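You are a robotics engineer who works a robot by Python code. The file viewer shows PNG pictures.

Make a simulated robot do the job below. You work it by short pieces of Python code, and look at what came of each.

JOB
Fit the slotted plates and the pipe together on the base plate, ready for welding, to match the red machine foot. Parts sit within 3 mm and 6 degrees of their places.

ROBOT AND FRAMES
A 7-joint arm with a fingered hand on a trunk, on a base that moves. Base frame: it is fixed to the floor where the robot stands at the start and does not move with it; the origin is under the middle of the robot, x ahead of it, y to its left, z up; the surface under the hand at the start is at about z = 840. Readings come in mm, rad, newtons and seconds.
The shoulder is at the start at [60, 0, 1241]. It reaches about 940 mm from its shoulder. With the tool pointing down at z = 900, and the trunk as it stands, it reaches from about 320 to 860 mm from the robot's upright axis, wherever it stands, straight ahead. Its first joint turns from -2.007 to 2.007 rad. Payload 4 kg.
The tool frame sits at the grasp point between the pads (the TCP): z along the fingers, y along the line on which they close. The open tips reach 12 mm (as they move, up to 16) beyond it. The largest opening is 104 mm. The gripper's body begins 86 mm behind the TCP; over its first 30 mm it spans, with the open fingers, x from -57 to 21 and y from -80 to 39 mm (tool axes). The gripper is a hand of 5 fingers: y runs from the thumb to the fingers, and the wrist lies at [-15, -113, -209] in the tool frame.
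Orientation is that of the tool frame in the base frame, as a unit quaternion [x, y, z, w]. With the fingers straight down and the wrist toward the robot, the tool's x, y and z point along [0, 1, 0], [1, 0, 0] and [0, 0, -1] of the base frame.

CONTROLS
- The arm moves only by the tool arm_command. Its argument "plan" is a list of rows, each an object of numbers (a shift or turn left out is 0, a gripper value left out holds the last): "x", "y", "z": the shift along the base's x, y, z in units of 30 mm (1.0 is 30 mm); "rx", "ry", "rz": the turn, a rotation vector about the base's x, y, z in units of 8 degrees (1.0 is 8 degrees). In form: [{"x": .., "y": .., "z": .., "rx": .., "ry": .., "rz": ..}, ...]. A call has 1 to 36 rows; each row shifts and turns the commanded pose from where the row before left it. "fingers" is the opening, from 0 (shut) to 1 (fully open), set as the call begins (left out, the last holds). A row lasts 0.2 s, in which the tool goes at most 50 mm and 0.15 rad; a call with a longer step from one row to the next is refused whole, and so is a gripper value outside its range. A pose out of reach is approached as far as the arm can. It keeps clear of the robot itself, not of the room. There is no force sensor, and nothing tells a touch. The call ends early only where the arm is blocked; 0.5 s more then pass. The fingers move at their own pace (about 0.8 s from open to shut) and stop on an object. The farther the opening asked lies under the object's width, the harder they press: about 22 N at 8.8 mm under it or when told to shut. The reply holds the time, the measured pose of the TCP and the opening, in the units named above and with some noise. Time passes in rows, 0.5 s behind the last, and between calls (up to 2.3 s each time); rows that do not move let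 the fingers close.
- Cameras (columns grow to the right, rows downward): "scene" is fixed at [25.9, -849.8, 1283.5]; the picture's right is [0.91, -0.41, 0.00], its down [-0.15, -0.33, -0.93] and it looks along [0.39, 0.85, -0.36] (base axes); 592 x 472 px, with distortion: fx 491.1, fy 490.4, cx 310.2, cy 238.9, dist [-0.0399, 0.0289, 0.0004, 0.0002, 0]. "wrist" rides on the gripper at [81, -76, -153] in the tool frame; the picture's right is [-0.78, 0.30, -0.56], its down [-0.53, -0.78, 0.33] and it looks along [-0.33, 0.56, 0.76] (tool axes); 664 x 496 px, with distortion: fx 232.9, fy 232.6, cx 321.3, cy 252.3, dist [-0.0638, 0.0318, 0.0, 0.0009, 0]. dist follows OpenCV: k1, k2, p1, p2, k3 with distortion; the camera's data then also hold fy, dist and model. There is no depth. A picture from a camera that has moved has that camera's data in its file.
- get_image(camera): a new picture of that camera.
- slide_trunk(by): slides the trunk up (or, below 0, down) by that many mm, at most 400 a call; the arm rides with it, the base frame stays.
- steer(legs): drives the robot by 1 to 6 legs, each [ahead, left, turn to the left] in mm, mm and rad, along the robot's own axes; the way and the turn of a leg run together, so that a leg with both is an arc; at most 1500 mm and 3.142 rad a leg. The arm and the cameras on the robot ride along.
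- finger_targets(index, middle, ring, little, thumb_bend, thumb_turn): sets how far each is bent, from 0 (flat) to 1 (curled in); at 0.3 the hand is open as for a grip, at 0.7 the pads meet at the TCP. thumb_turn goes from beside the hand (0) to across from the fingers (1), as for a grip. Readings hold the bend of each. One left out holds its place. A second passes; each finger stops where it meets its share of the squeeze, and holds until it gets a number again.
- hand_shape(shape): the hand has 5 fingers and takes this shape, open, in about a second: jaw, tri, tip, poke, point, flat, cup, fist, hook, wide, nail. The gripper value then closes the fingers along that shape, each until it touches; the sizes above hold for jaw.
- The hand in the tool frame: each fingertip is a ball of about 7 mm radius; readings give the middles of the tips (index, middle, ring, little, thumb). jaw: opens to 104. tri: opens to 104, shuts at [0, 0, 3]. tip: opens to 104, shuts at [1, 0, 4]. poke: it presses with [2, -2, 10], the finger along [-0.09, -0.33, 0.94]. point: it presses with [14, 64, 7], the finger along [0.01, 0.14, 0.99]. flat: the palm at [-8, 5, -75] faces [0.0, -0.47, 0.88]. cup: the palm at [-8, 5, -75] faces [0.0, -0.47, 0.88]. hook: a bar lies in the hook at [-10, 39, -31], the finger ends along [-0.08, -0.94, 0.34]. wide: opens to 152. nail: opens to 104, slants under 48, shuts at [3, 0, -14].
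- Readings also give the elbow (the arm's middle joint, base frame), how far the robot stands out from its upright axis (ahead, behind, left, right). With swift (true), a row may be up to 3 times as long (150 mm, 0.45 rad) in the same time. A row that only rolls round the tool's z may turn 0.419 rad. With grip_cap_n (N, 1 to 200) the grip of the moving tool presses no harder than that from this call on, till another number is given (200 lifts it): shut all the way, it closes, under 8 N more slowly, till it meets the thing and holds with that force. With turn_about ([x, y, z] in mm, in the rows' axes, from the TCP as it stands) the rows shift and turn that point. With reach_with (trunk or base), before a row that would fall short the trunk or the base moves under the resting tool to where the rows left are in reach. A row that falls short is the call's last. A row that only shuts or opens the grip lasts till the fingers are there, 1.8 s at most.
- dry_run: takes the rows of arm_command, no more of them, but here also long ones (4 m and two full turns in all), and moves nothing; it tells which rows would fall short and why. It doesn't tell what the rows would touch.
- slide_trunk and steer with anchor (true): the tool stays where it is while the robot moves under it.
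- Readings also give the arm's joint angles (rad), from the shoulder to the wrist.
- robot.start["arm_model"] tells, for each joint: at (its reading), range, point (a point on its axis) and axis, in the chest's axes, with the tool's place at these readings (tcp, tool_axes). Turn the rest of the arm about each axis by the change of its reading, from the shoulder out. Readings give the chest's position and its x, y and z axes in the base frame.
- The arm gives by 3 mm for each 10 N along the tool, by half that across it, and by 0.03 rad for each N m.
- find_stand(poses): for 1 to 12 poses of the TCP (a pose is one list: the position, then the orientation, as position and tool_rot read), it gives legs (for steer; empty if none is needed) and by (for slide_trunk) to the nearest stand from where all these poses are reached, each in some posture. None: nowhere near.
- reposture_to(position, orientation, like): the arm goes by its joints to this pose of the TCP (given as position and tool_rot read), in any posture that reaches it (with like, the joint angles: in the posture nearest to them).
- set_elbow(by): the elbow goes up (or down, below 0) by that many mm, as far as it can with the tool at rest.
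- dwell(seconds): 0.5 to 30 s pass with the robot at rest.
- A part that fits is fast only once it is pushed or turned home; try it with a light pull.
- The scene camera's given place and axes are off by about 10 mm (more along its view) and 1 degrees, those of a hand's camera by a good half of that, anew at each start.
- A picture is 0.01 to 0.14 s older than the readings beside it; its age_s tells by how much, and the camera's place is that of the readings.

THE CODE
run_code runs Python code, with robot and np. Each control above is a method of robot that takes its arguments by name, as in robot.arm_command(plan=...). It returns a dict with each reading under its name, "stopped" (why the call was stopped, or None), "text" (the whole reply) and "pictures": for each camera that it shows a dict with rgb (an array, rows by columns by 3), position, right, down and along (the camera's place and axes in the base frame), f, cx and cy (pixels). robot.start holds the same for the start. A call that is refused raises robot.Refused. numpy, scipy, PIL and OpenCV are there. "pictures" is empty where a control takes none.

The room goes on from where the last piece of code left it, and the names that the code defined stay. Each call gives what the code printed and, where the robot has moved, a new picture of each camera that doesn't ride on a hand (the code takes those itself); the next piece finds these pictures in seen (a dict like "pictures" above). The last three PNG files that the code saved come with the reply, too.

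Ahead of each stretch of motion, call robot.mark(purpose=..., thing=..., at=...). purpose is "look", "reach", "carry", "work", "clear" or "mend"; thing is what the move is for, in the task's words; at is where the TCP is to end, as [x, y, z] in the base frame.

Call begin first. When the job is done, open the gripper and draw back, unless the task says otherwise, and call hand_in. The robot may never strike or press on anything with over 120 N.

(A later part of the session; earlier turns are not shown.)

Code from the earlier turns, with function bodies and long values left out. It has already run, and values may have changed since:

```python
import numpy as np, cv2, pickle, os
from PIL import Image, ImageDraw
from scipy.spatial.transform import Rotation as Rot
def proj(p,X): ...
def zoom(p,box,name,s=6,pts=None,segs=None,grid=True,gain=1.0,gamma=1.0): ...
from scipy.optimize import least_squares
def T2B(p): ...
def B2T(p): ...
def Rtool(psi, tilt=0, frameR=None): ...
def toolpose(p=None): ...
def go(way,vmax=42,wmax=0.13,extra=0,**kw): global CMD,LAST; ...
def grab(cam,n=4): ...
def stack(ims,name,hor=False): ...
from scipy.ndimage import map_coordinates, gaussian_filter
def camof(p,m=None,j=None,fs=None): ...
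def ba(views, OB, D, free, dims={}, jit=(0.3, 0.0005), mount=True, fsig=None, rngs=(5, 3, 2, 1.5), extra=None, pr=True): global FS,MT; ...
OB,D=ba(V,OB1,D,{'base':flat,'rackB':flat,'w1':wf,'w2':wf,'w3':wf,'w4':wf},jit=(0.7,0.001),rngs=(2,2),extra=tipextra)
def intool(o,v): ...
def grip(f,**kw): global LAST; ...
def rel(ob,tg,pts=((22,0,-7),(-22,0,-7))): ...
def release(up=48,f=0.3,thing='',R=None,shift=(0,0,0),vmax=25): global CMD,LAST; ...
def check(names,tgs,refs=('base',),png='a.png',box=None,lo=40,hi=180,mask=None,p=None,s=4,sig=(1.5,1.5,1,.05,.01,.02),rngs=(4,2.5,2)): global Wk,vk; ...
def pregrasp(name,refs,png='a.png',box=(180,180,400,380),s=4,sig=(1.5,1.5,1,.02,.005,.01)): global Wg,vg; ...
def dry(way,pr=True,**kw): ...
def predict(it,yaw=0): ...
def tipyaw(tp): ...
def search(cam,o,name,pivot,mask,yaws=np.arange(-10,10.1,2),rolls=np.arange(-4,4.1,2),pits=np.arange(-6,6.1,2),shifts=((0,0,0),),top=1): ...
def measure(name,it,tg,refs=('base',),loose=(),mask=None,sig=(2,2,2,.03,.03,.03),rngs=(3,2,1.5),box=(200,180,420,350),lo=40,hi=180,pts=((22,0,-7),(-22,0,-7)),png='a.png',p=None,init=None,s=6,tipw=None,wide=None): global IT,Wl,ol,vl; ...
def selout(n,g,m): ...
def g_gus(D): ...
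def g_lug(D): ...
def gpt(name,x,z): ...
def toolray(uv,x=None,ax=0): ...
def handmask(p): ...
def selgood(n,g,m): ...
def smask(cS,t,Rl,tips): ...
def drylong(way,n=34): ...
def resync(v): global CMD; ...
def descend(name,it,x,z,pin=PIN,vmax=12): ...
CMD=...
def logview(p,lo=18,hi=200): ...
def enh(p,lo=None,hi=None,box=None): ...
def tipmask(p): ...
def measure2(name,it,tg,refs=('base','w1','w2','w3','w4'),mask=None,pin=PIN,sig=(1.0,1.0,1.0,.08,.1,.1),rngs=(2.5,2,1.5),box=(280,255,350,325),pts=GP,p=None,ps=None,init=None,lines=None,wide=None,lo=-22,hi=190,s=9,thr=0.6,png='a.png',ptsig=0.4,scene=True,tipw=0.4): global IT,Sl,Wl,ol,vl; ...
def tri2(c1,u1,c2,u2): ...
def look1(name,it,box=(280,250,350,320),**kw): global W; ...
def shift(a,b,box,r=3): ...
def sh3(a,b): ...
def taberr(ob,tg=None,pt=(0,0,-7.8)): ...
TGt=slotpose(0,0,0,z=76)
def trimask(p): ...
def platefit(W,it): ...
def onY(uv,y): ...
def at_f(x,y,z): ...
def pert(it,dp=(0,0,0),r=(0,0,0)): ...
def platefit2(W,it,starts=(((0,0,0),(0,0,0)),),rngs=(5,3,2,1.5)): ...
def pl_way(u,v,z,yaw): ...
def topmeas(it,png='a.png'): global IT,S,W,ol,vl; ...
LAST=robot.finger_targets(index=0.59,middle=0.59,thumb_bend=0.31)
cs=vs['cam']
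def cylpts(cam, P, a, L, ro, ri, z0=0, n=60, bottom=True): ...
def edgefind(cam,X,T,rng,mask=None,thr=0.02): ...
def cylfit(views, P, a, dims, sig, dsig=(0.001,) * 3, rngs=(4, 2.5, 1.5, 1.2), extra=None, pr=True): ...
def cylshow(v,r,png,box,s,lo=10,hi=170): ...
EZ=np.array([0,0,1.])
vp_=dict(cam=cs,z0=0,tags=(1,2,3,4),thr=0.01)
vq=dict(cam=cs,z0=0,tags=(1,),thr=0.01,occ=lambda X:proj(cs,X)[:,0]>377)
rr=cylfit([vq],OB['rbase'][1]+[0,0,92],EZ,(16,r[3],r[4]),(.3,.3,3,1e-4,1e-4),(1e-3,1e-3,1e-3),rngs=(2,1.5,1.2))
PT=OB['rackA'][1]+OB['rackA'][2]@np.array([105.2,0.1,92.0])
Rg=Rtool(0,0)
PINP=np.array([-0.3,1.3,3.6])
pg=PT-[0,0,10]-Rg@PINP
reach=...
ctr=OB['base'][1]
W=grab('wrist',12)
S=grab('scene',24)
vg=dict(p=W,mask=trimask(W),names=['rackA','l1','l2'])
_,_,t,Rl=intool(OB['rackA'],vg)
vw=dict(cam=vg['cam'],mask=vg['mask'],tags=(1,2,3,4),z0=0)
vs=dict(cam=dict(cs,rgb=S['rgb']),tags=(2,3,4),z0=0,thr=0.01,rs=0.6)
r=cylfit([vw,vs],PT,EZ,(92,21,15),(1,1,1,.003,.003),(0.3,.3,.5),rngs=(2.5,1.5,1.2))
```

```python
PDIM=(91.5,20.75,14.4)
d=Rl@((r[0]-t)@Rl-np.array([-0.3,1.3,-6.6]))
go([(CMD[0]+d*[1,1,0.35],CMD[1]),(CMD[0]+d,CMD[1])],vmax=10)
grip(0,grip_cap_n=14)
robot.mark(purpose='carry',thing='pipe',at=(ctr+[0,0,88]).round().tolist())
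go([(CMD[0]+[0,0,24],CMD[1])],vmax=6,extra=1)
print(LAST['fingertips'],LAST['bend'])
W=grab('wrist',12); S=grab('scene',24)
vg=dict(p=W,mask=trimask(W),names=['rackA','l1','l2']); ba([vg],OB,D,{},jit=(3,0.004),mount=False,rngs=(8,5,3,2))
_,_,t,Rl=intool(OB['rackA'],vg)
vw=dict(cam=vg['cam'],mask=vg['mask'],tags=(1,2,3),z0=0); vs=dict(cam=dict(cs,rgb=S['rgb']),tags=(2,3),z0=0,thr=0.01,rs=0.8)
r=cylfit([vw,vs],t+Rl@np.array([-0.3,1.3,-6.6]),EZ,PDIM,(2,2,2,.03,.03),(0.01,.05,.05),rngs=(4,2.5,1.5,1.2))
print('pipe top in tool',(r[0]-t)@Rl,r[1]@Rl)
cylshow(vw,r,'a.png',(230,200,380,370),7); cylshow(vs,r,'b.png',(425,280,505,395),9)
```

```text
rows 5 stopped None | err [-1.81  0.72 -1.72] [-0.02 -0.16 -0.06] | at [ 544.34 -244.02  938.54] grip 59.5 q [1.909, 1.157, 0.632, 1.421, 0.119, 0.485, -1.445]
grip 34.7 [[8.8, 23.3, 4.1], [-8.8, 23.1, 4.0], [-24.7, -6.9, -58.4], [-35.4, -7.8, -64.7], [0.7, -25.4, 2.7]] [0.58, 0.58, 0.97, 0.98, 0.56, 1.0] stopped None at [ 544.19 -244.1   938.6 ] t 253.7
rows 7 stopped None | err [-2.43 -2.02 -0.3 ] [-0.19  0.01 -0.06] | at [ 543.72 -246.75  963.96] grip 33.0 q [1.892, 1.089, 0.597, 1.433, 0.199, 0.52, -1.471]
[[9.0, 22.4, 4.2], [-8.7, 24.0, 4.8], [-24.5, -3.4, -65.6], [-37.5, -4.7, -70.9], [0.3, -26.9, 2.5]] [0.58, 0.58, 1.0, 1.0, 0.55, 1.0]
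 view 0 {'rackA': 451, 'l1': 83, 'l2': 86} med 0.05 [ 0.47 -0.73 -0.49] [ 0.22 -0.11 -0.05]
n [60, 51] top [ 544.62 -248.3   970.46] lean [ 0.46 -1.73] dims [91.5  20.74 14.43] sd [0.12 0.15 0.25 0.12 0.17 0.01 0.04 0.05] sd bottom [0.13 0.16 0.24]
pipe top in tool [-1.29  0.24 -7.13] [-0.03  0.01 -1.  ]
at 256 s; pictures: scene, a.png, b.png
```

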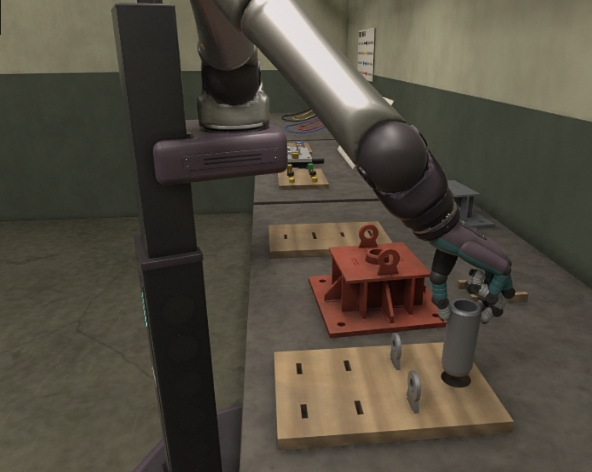

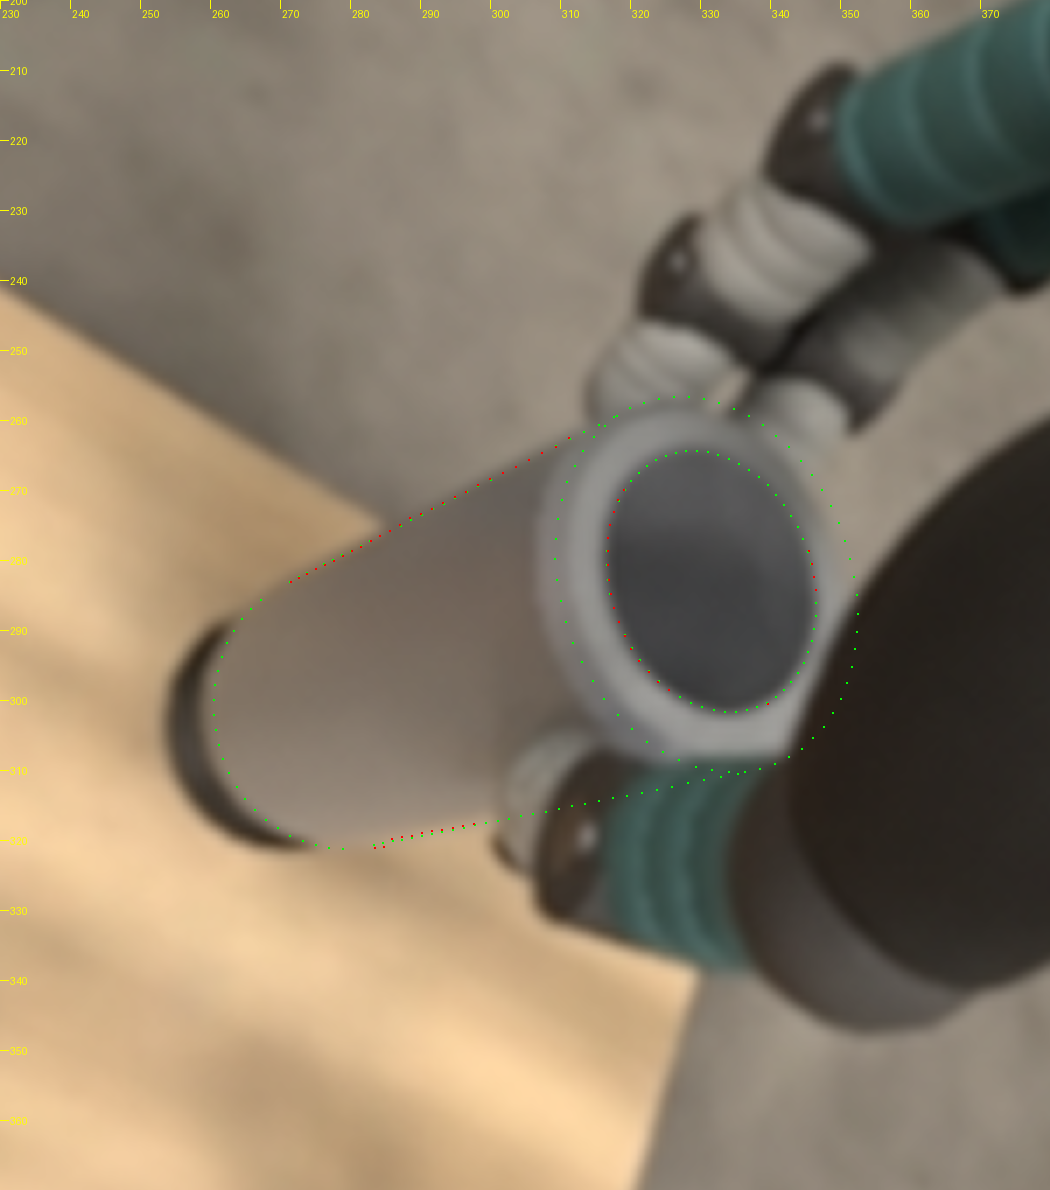

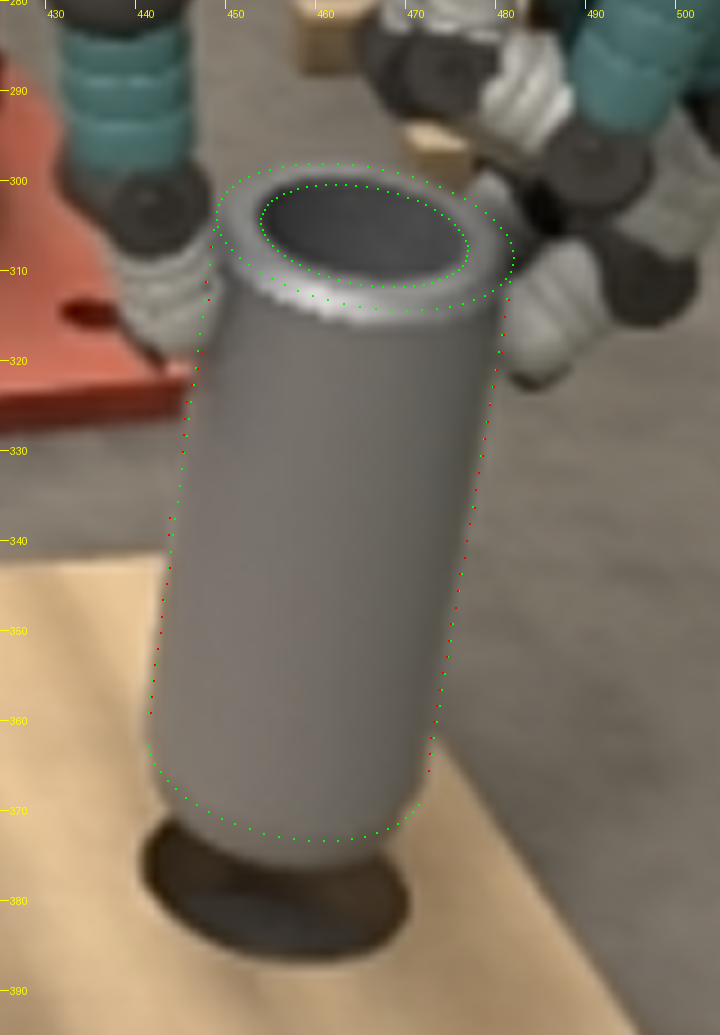

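```python
pin_t=((r[0]-t)@Rl,r[1]@Rl)
def pipe_pose(top,psi,pin_t):
    R=Rtool(psi,0); a=R@pin_t[1]; ax=np.cross(a,EZ); R=Rot.from_rotvec(ax/np.linalg.norm(ax)*np.arcsin(np.linalg.norm(ax))).as_matrix()@R
    return (np.array(top)-R@pin_t[0],R)
hole=OB['top'][1]
way=[pipe_pose(T2B(np.array([590,-205,1005.])),3,pin_t),pipe_pose(T2B(np.array([680,0,1030.])),18,pin_t),pipe_pose(T2B(np.array([752,300,1048.])),40,pin_t),pipe_pose(hole+T2B(np.array([-3,-22,122.])),50,pin_t),pipe_pose(hole+[0,0,110],50,pin_t)]
if dry(way,vmax=34): go(way,vmax=34,extra=2)
print(LAST['fingertips'],LAST['bend'])
def pipemeas(pin_t,z0w=0,sig=(1.5,1.5,1,.02,.02),rngs=(3,2,1.5,1.2),tagsw=(1,2,3)):
    global W,S,vw,vs,vl,t,Rl
    W=grab('wrist',12); S=grab('scene',32); m=trimask(W); t,Rl=toolpose(W); c=camof(W)
    X,_,G=cylpts(c,t+Rl@pin_t[0],Rl@pin_t[1],100,24,15); m2=m.copy(); cv2.fillConvexPoly(m2,cv2.convexHull(proj(c,X).astype(np.int32)),1)
    vl=dict(p=W,mask=m2,names=['base','top','g2','g3','g4']); ba([vl],OB,D,{},jit=(3,0.004),mount=False,rngs=(8,5,3,1.5))
    _,_,t,Rl=intool(OB['base'],vl); P=t+Rl@pin_t[0]; a=Rl@pin_t[1]
    c=camof(S); X,_,G=cylpts(c,P,a,100,25,15); ms=np.zeros((472,592),np.uint8); cv2.fillConvexPoly(ms,cv2.convexHull(proj(c,X).astype(np.int32)),1)
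    mh=np.zeros((472,592),np.uint8)
    for q in proj(c,t+W['tips']@Rl.T): cv2.circle(mh,(int(round(q[0])),int(round(q[1]))),6,1,-1); cv2.line(mh,(int(round(q[0])),int(round(q[1]))),(int(q[0]),int(q[1])-30),1,13)
    v2=dict(p=S,mask=ms|mh,names=['base','top','g2','g3','w1','w2','w4']); ba([v2],OB,D,{},jit=(0.01,0.001),mount=False,rngs=(1.5,1.2),pr=False)
    z0=max(0,hole[2]+1-(P[2]-PDIM[0]))
    vw=dict(cam=vl['cam'],mask=m,tags=tagsw,z0=z0); vs=dict(cam=v2['cam'],mask=mh,tags=(2,3),z0=z0,thr=0.01,rs=0.6,sd=0.3)
    r=cylfit([vw,vs],P,a,PDIM,sig,(0.001,.03,.03),rngs=rngs)
    Rb=OB['base'][2]; at=lambda z:r[0]-r[1]*(r[0][2]-z)/r[1][2]
    print('height over home',(r[0][2]-ctr[2]-91.5).round(1),'| axis at top hole',((at(hole[2])-hole)@Rb)[:2],'at base hole',((at(ctr[2])-ctr)@Rb)[:2],'spigot end',((r[0]-99.3*r[1]-ctr)@Rb),'in tool',(r[0]-t)@Rl,np.degrees(r[1]@Rl)[:2])
    cylshow(vw,r,'a.png',(200,190,380,380),6); q=proj(v2['cam'],r[0])[0].astype(int); cylshow(vs,r,'b.png',(q[0]-28,q[1]-15,q[0]+28,q[1]+52),14)
    return r,((r[0]-t)@Rl,r[1]@Rl)
r,pin2=pipemeas(pin_t,rngs=(5,3,2,1.5,1.2),sig=(2,2,1.5,.04,.04))
```

```text
26 every row is in reach
rows 28 stopped None | err [-1.76 -1.69 -0.11] [-0.08 -0.13 -0.18] | at [ 772.84  489.27 1025.38] grip 32.7 q [0.25, 0.852, 0.387, 1.546, 0.222, 0.215, -0.827]
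[[9.0, 22.4, 4.2], [-8.7, 24.0, 4.8], [-24.5, -3.4, -65.6], [-37.5, -4.7, -70.9], [0.3, -26.9, 2.5]] [0.58, 0.58, 1.0, 1.0, 0.55, 1.0]
 view 0 {'base': 294, 'top': 145, 'g3': 45} med 0.11 [ 0.15 -1.57 -0.13] [ 0.11 -0.03 -0.04]
n [44, 38] top [ 773.26  486.68 1033.47] lean [ 0.3  -0.04] dims [91.5  20.76 14.41] sd [0.36 0.14 0.51 0.35 0.23 0.   0.03 0.03] sd bottom [0.39 0.33 0.51]
height over home 95.2 | axis at top hole [-3.2  -3.32] at base hole [-2.84 -3.93] spigot end [-2.4  -4.04 87.41] in tool [-1.19 -0.71 -8.12] [-2.05  0.85]
at 262 s; pictures: scene, a.png, b.png
```

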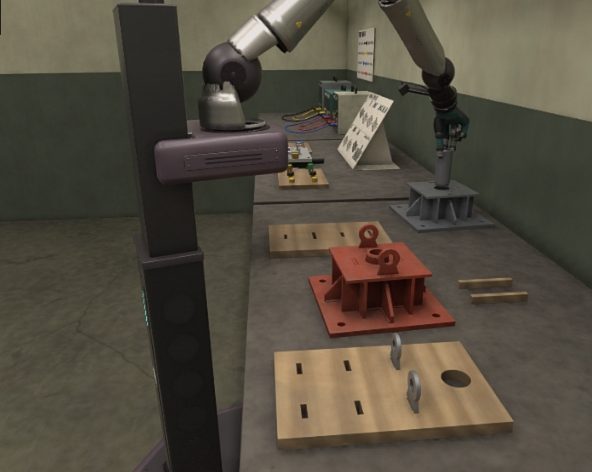

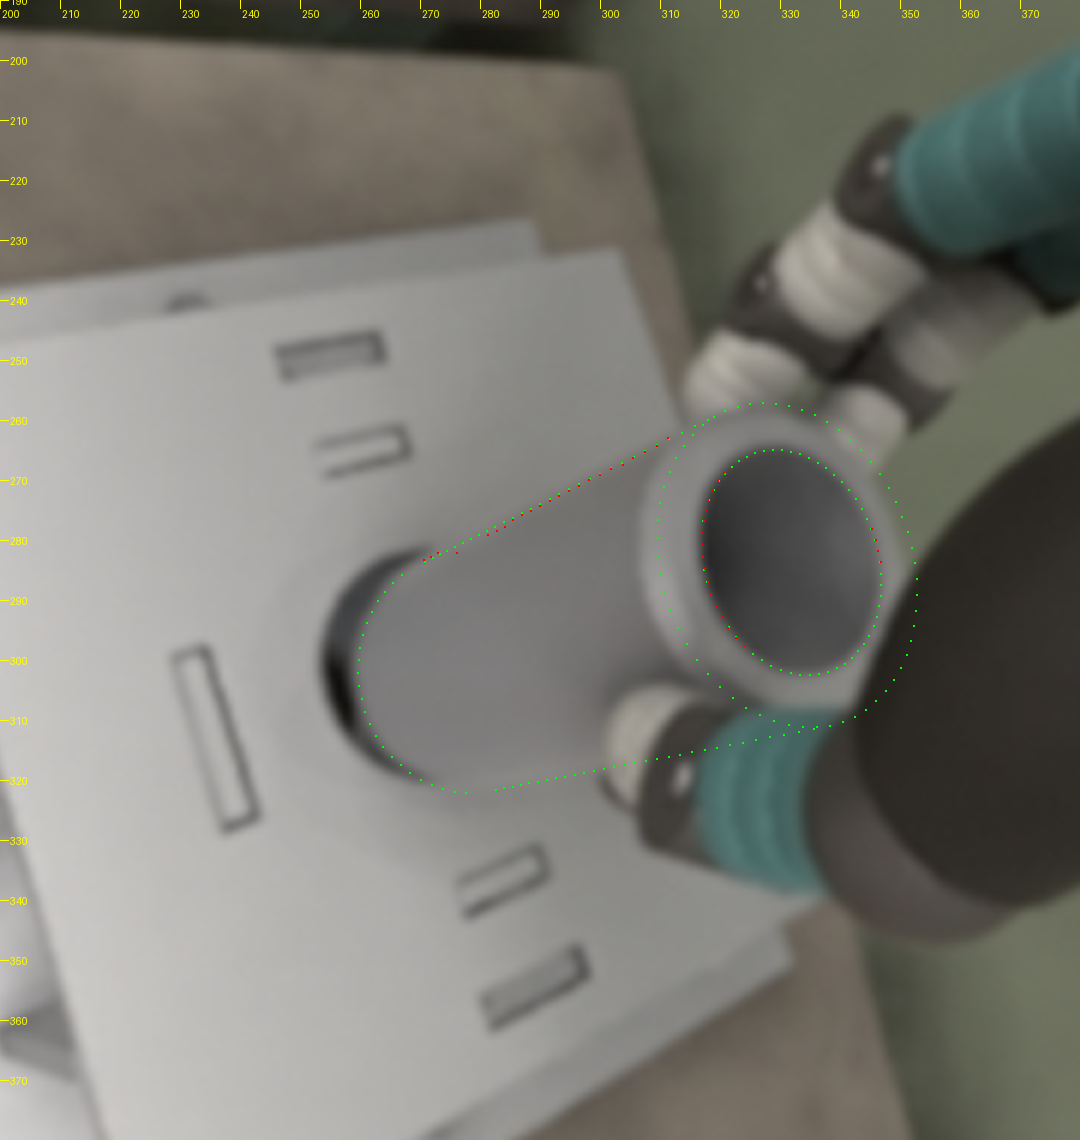

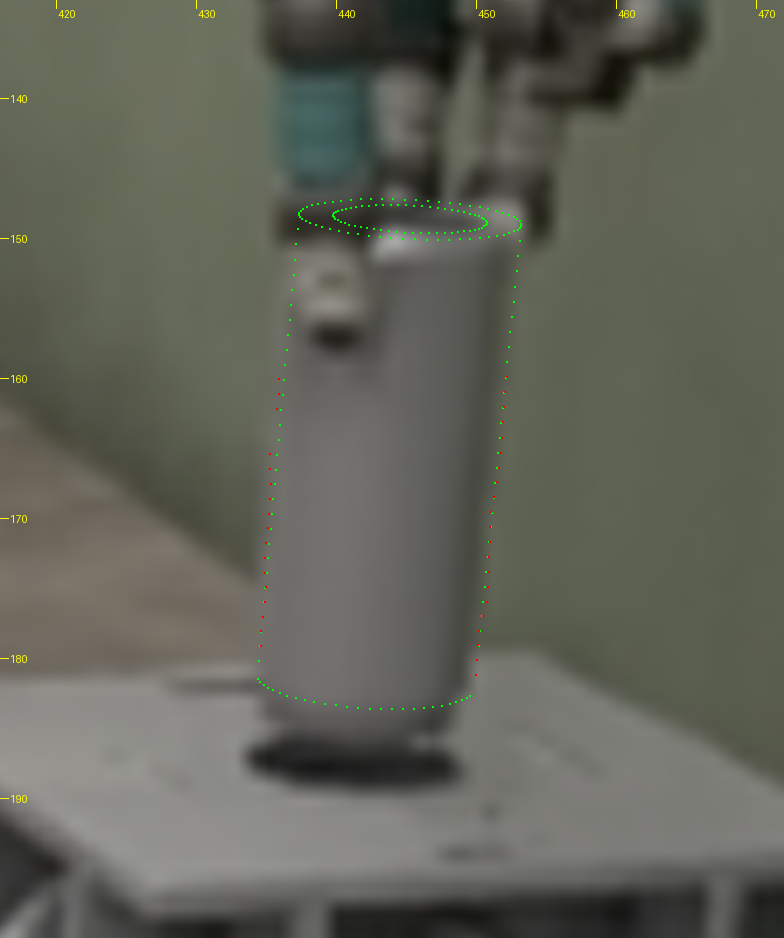

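```python
pin3=(0.55*pin_t[0]+0.45*pin2[0],0.5*pin_t[1]+0.5*pin2[1])
P=t+Rl@pin3[0]; a=Rl@pin3[1]; sh_=P-91.5*a
d=hole+[0,0,2.5]+OB['base'][2]@np.array([-0.15,0.15,0])-sh_; print(B2T(d))
go([(CMD[0]+d*[1,1,0.35],CMD[1]),(CMD[0]+d,CMD[1])],vmax=4,extra=1)
r,pin4=pipemeas(pin3,sig=(.6,.6,.5,.008,.008),rngs=(2,1.5,1.2),tagsw=(1,2,3,4))
```

```text
[  1.83   3.44 -16.27]
rows 7 stopped None | err [-0.26 -2.51  0.02] [-0.16 -0.21 -0.26] | at [ 776.16  491.88 1009.24] grip 32.7 q [0.243, 0.894, 0.387, 1.529, 0.216, 0.19, -0.833]
 view 0 {'base': 312, 'top': 155, 'g3': 45} med 0.11 [-0.36 -0.56 -0.08] [0.15 0.05 0.03]
n [54, 40] top [ 776.27  490.64 1016.62] lean [ 0.32 -0.25] dims [91.5  20.76 14.41] sd [0.21 0.13 0.28 0.12 0.14 0.   0.03 0.03] sd bottom [0.14 0.18 0.28]
height over home 78.4 | axis at top hole [0.27 0.64] at base hole [0.63 0.32] spigot end [ 0.99 -0.03 70.56] in tool [-1.41 -0.38 -7.5 ] [-2.24  0.67]
at 264 s; pictures: scene, a.png, b.png
```

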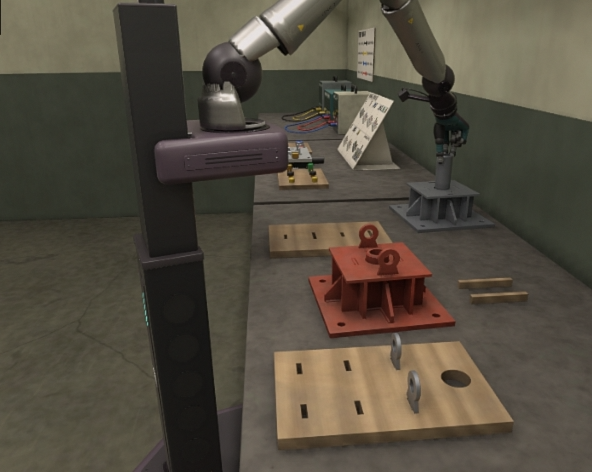

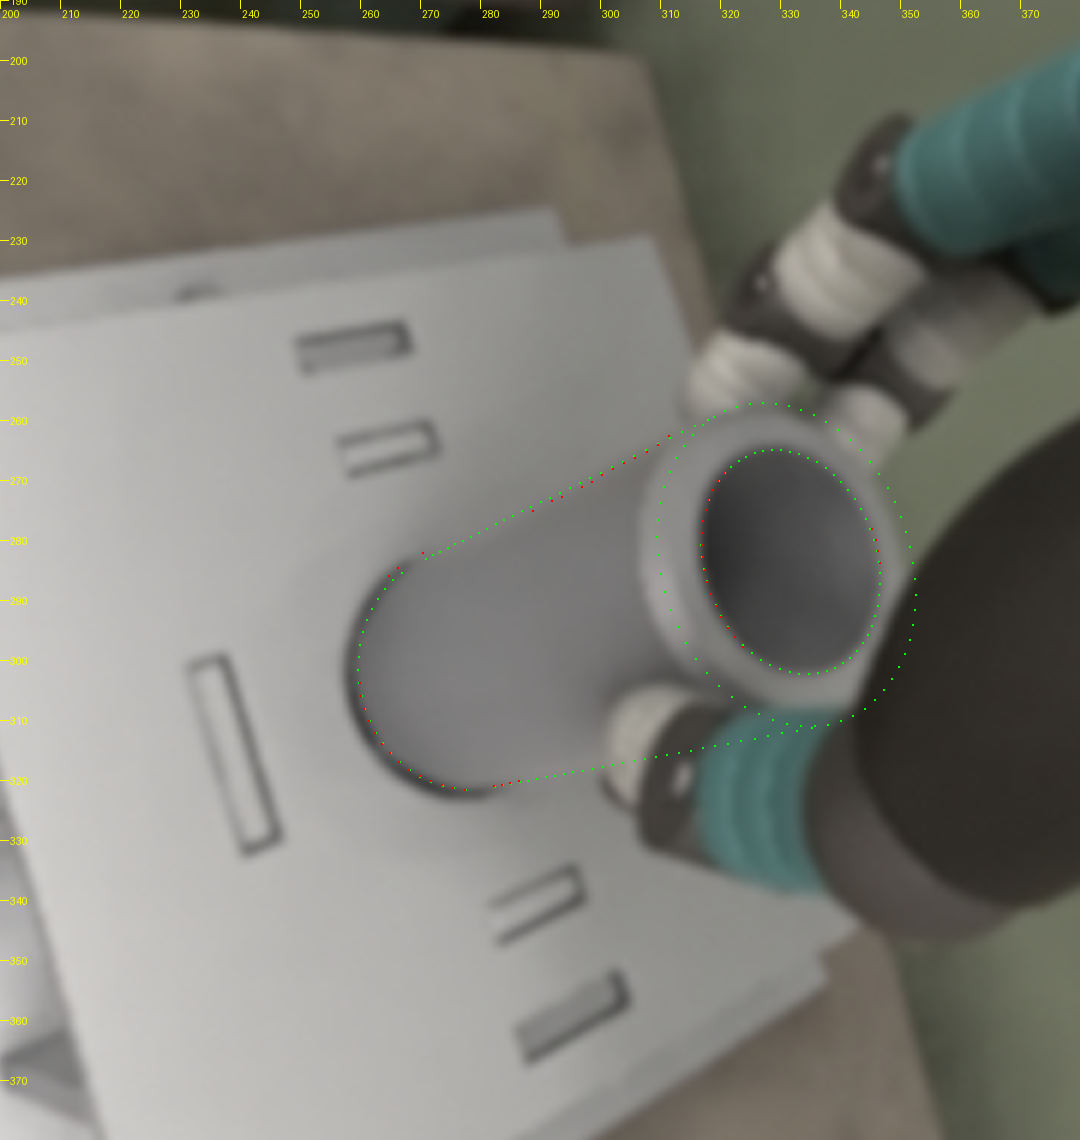

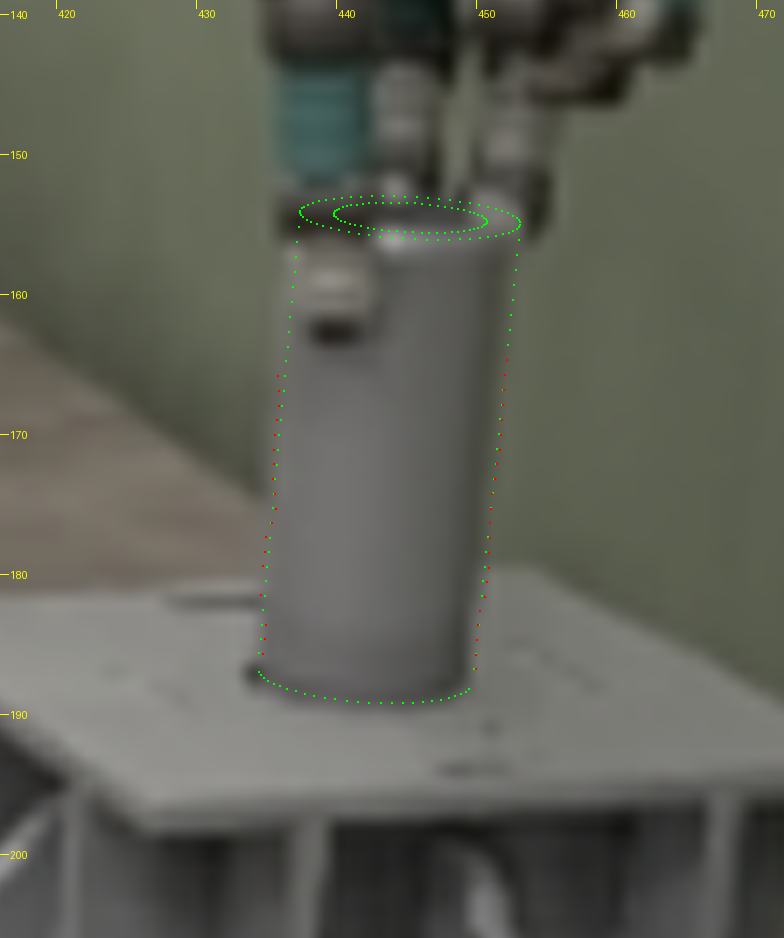

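```python
Rb=OB['base'][2]
d=Rb@np.array([-0.5,-0.4,0])
go([(CMD[0]+d+[0,0,-1.5],CMD[1]),(CMD[0]+d+[0,0,-7.5],CMD[1])],vmax=2.2)
r,pin5=pipemeas(pin4,sig=(.6,.6,1.5,.008,.008),rngs=(2,1.5,1.2))
h=r[0][2]-ctr[2]-91.5
if h<72.8 and pin5[0][2]>pin4[0][2]-1.2:
    eb=(r[0]-99.3*r[1]-ctr)@Rb
    go([(CMD[0]+Rb@np.array([0.1-eb[0],-0.1-eb[1],0])*0.8+[0,0,10.3-h],CMD[1])],vmax=9,extra=1)
    r,pin6=pipemeas(pin4,sig=(.6,.6,1.5,.006,.006),rngs=(2,1.5,1.2))
```

```text
rows 5 stopped None | err [-0.88 -2.41  4.34] [-0.11 -0.32 -0.31] | at [ 775.09  491.54 1006.06] grip 33.3 q [0.244, 0.904, 0.391, 1.527, 0.213, 0.182, -0.836]
 view 0 {'base': 313, 'top': 161, 'g3': 35} med 0.12 [ 0.57 -0.8   0.1 ] [0.19 0.06 0.02]
n [40, 40] top [ 775.72  489.54 1014.83] lean [ 0.04 -0.82] dims [91.5  20.75 14.4 ] sd [0.3  0.14 0.44 0.27 0.19 0.   0.03 0.03] sd bottom [0.3  0.27 0.44]
height over home 76.6 | axis at top hole [0.17 0.46] at base hole [0.97 0.85] spigot end [ 0.92 -0.14 68.78] in tool [-1.56 -1.03 -8.73] [-2.42  0.18]
at 265 s; pictures: scene, a.png, b.png
```

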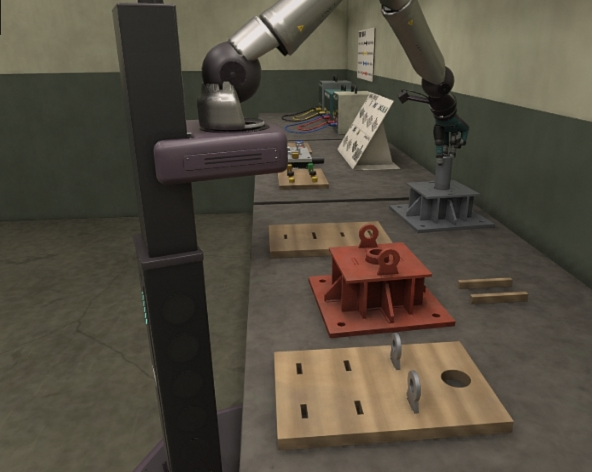

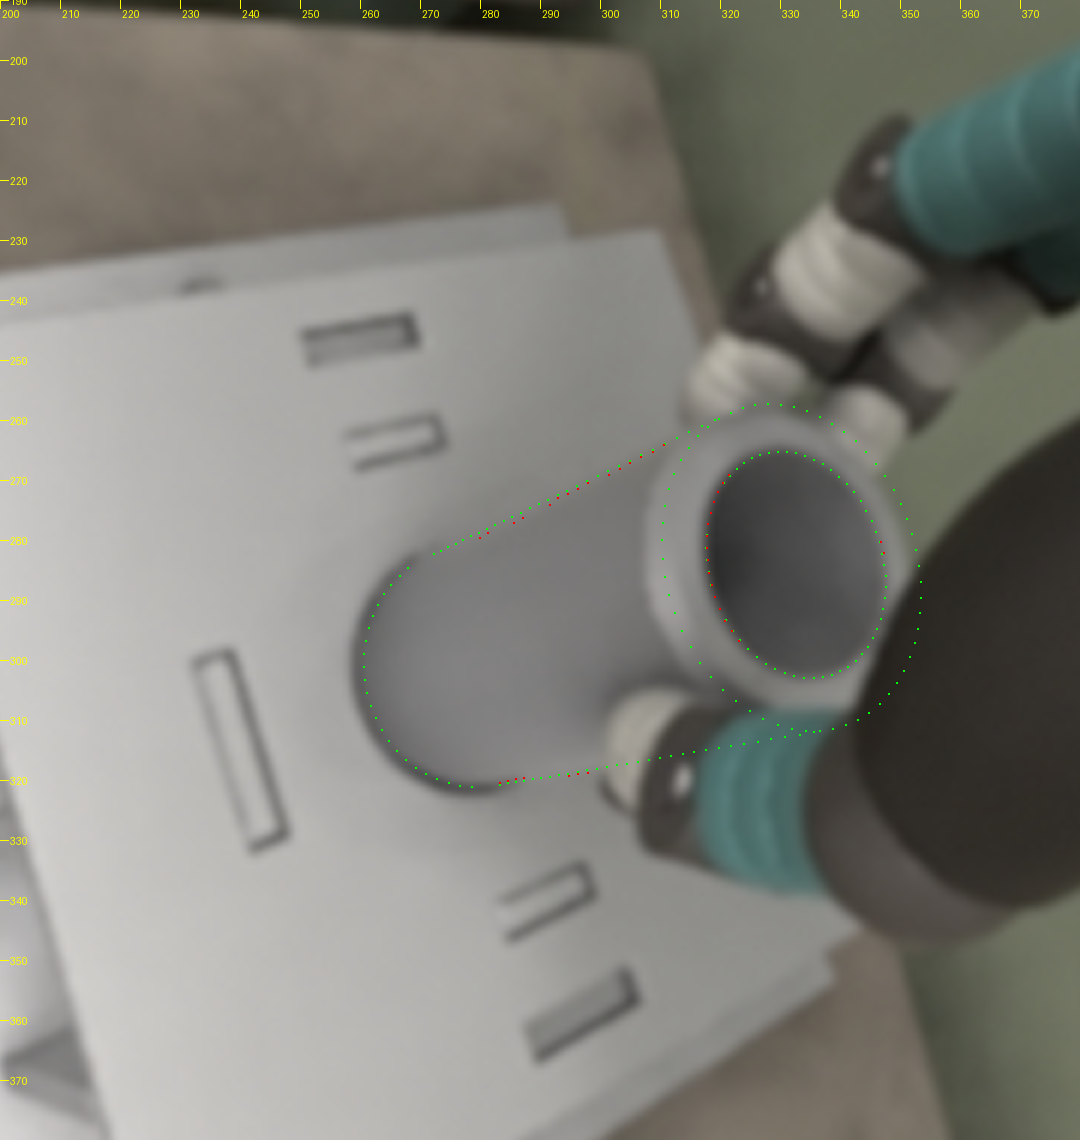

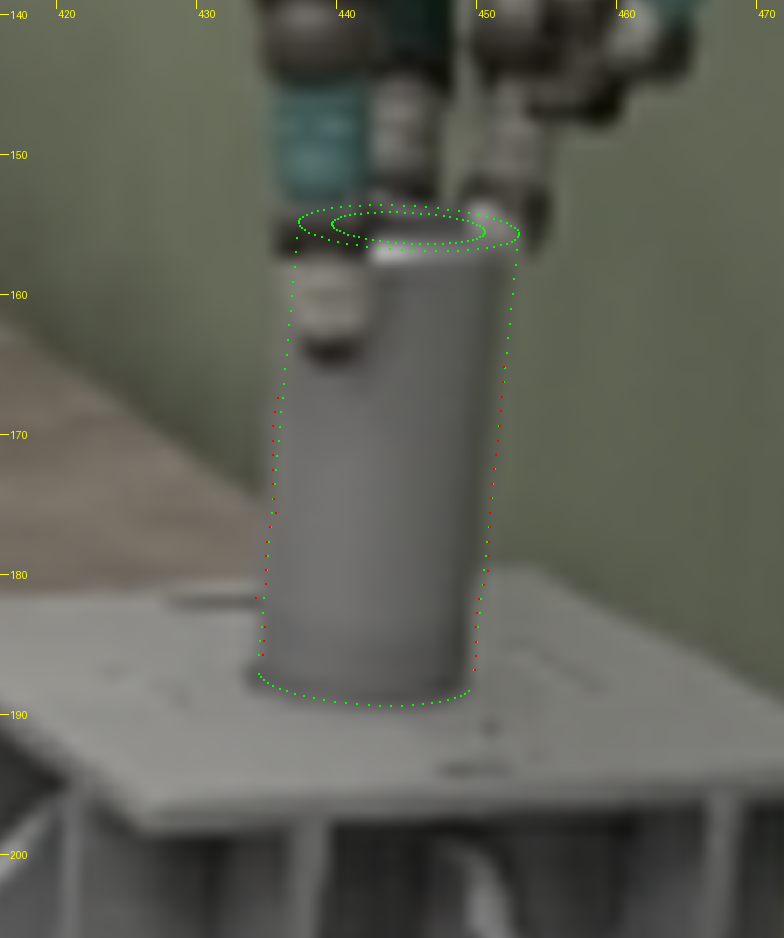

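```python
W=grab('wrist',48); c=dict(vl['cam'],rgb=W['rgb'])
g=W['rgb'].mean(2); rs=np.arange(18,25.6,0.5)
print('r  ',rs)
for an in range(95,280,15):
    dv=Rb@np.array([np.cos(np.radians(an)),np.sin(np.radians(an)),0]); uv=proj(c,hole+np.outer(rs,dv)); pr=map_coordinates(g,[uv[:,1],uv[:,0]],order=3)
    print(an,pr.round().astype(int))
print((c['position']-hole)@Rb)
box=(250,270,305,332); e=enh(c,40,170,box); an=np.linspace(0,6.283,90)
zoom(e,box,'a.png',s=16,gamma=1); i1=Image.open('a.png').copy(); zoom(e,box,'a.png',s=16,gamma=1); i2=Image.open('a.png').convert('RGB'); dd=ImageDraw.Draw(i2)
for a_,b_ in proj(c,hole+21.7*np.c_[np.cos(an),np.sin(an),0*an]): a_,b_=(a_+.5-box[0])*16,(b_+.5-box[1])*16; dd.rectangle([a_-1,b_-1,a_+1,b_+1],fill=(0,255,0))
stack([i1,i2],'a.png',True)
```

```text
r   [18.  18.5 19.  19.5 20.  20.5 21.  21.5 22.  22.5 23.  23.5 24.  24.5 25.  25.5]
95 [72 72 71 71 71 71 71 72 74 77 81 84 85 87 87 88]
110 [69 68 67 66 63 61 61 65 72 80 86 90 92 94 95 96]
125 [ 65  64  63  60  58  58  61  68  77  86  92  96  99 100 101 102]
140 [ 63  62  60  57  55  54  59  68  79  89  97 100 102 103 104 104]
155 [ 63  62  61  59  57  58  61  69  79  89  95  99 101 102 103 104]
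170 [ 63  61  60  58  55  55  59  68  80  91  99 102 104 104 104 104]
185 [ 63  61  60  58  56  57  62  72  85  95 101 104 105 105 105 105]
200 [ 63  62  60  58  57  58  63  73  84  94 100 104 105 105 105 105]
215 [ 66  65  62  58  53  52  57  68  81  92  99 103 105 106 106 106]
230 [ 69  67  64  57  50  47  53  65  78  90  97 100 102 102 102 102]
245 [73 72 69 62 54 49 51 58 70 80 87 90 92 94 95 96]
260 [79 78 76 72 64 57 54 58 65 74 81 85 86 87 88 89]
275 [81 81 82 81 80 78 75 73 74 76 78 80 81 81 81 82]
[-116.53    1.95  225.82]
at 265 s; pictures: a.png
```

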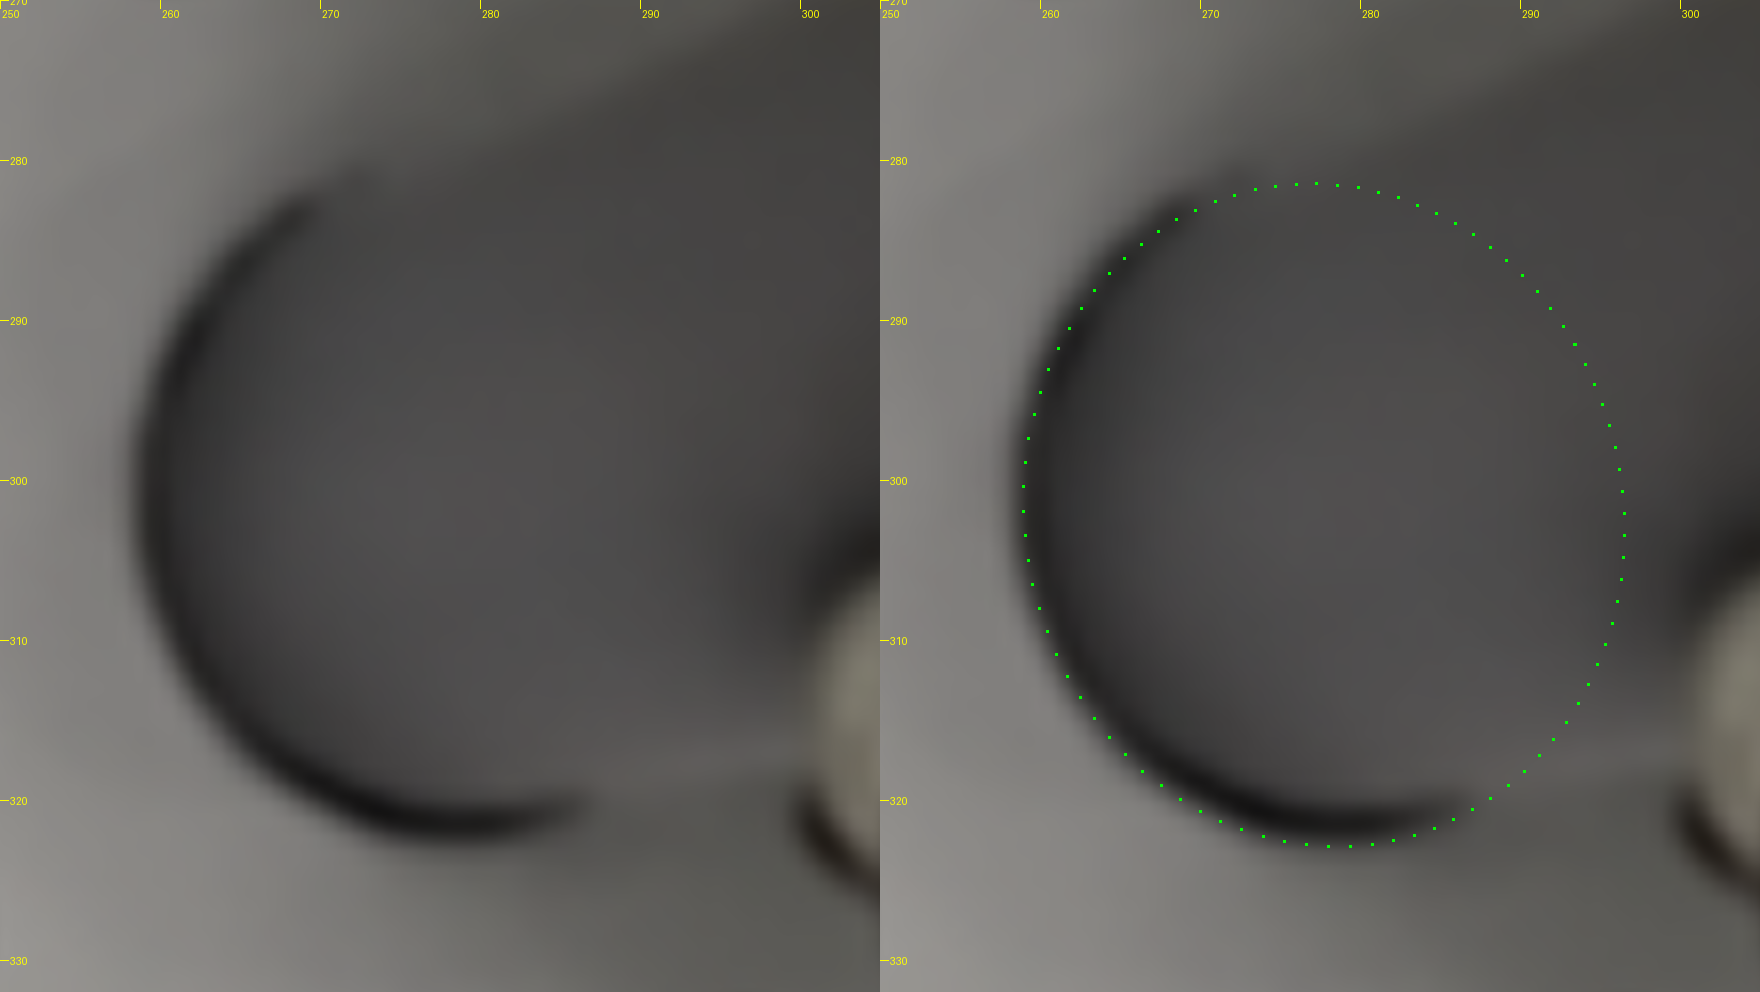

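```python
robot.mark(purpose='mend',thing='pipe',at=(CMD[0]+[0,0,5.8]).round().tolist())
go([(CMD[0]+[0,0,5.8],CMD[1])],vmax=3,extra=1)
r,pin5=pipemeas(pin4,sig=(.6,.6,1.0,.008,.008),rngs=(2,1.5,1.2),tagsw=(1,2,3,4))
def gap():
    W=grab('wrist',32); c=dict(vl['cam'],rgb=W['rgb']); g=W['rgb'].mean(2); rs=np.arange(18,24.1,0.5)
    for an in (110,125,150,180,210,235,250):
        dv=Rb@np.array([np.cos(np.radians(an)),np.sin(np.radians(an)),0]); uv=proj(c,hole+np.outer(rs,dv)); print(an,map_coordinates(g,[uv[:,1],uv[:,0]],order=3).round().astype(int))
    box=(250,270,305,332); zoom(enh(c,40,170,box),box,'b.png',s=14,gamma=1)
gap()
```

```text
rows 3 stopped None | err [-1.49 -0.66 -0.38] [-0.12 -0.21 -0.22] | at [ 774.48  493.29 1007.15] grip 32.9 q [0.241, 0.899, 0.389, 1.531, 0.215, 0.183, -0.833]
 view 0 {'base': 312, 'top': 159, 'g3': 48} med 0.12 [ 0.32 -1.2  -0.43] [ 0.13  0.06 -0.01]
n [58, 35] top [ 775.47  490.72 1013.37] lean [0.71 0.2 ] dims [91.5  20.76 14.4 ] sd [0.25 0.13 0.35 0.12 0.13 0.   0.03 0.03] sd bottom [0.16 0.16 0.35]
height over home 75.1 | axis at top hole [-1.18  0.12] at base hole [-1.39 -0.75] spigot end [-0.54 -0.6  67.32] in tool [-1.93 -0.67 -6.71] [-2.22  1.28]
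110 [69 68 68 66 65 64 64 67 73 80 85 89 92]
125 [65 64 62 59 56 54 56 64 74 84 91 96 99]
150 [ 63  62  60  58  56  57  61  70  81  91  98 101 103]
180 [ 62  61  59  56  53  52  57  68  82  93 101 105 107]
210 [ 66  64  60  55  50  49  55  66  80  91  99 103 105]
235 [ 70  67  62  54  46  44  49  61  75  86  94  98 101]
250 [74 72 68 61 52 47 49 58 70 81 88 91 93]
at 266 s; pictures: scene, a.png, b.png
```

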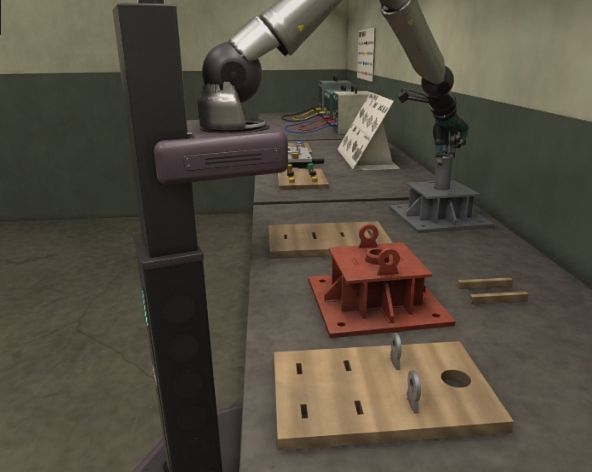

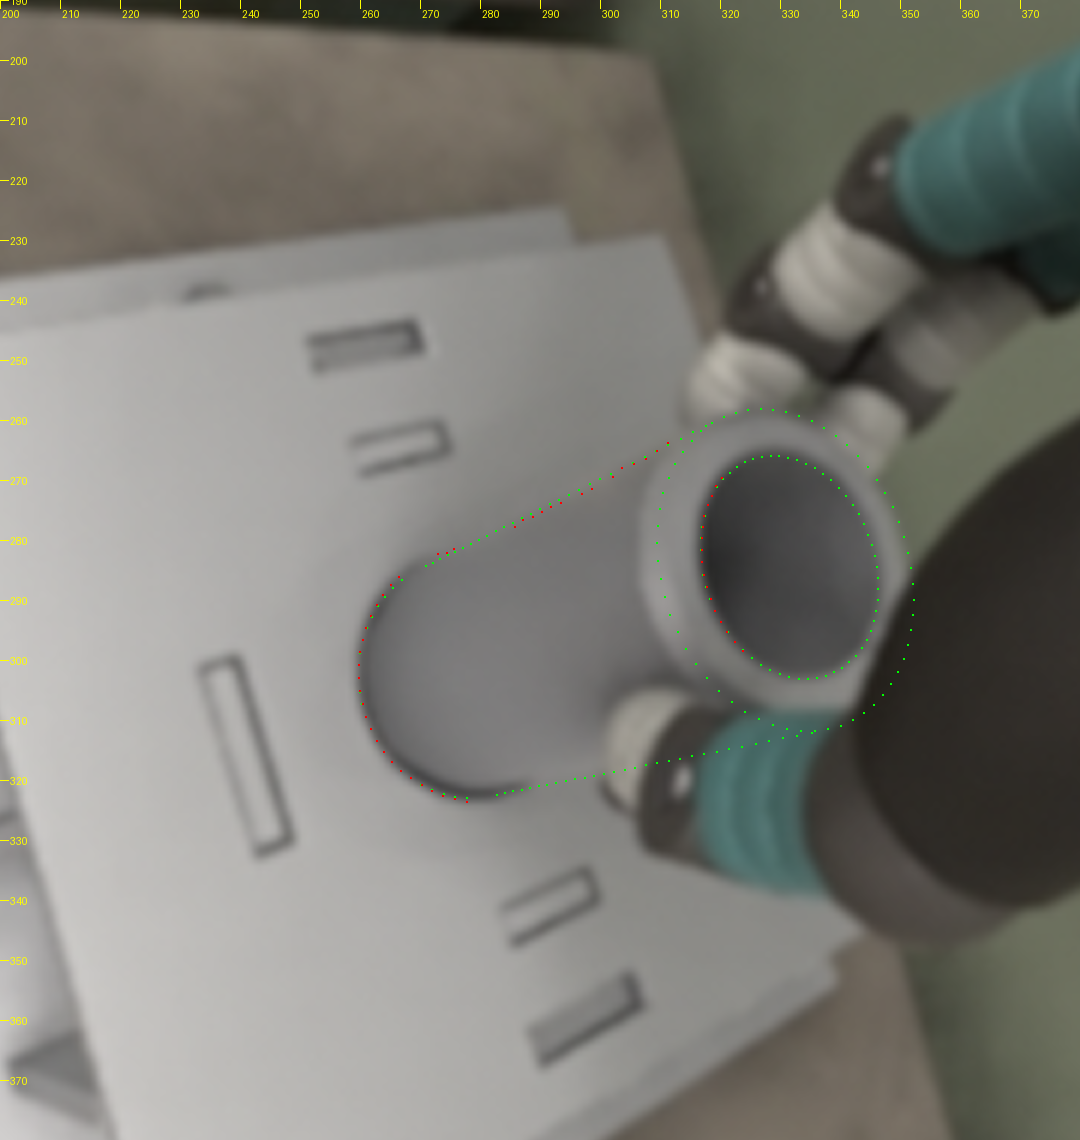

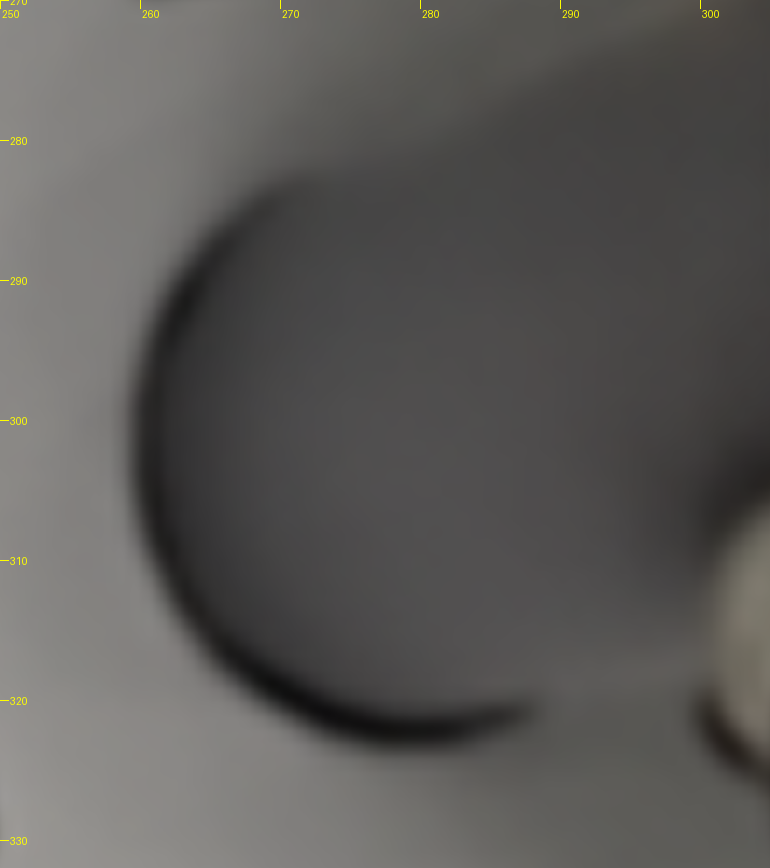

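```python
go([(CMD[0]+Rb@np.array([-0.35,-1.0,0.6]),CMD[1])],vmax=1,extra=1)
r,pin5=pipemeas(pin4,sig=(.6,.6,0.6,.008,.008),rngs=(2,1.5,1.2),tagsw=(1,2,3))
gap()
```

```text
rows 3 stopped None | err [-2.71 -0.95  0.04] [-0.15 -0.12 -0.16] | at [ 773.02  491.96 1008.16] grip 33.0 q [0.246, 0.897, 0.393, 1.536, 0.213, 0.183, -0.834]
 view 0 {'base': 315, 'top': 152, 'g3': 38} med 0.11 [ 1.28 -1.33 -1.04] [ 0.18  0.01 -0.06]
n [33, 40] top [ 774.76  489.7  1014.63] lean [-0.07 -0.94] dims [91.5  20.76 14.41] sd [0.25 0.14 0.36 0.26 0.2  0.   0.03 0.03] sd bottom [0.35 0.31 0.36]
height over home 76.4 | axis at top hole [-0.56  0.88] at base hole [0.41 1.4 ] spigot end [ 0.21  0.3  68.58] in tool [-1.41 -0.55 -7.47] [-2.31 -0.11]
110 [70 69 67 64 60 57 57 62 70 79 86 91 93]
125 [67 66 64 61 58 56 58 65 75 84 91 96 99]
150 [ 66  64  63  62  62  64  69  77  86  93  99 102 104]
180 [ 68  67  65  63  63  65  70  78  87  95 100 103 105]
210 [ 69  68  67  66  66  68  71  76  83  90  95  98 100]
235 [75 74 74 72 70 68 68 70 77 84 90 94 96]
250 [78 78 78 77 77 76 74 73 74 77 81 85 87]
at 266 s; pictures: scene, a.png, b.png
```

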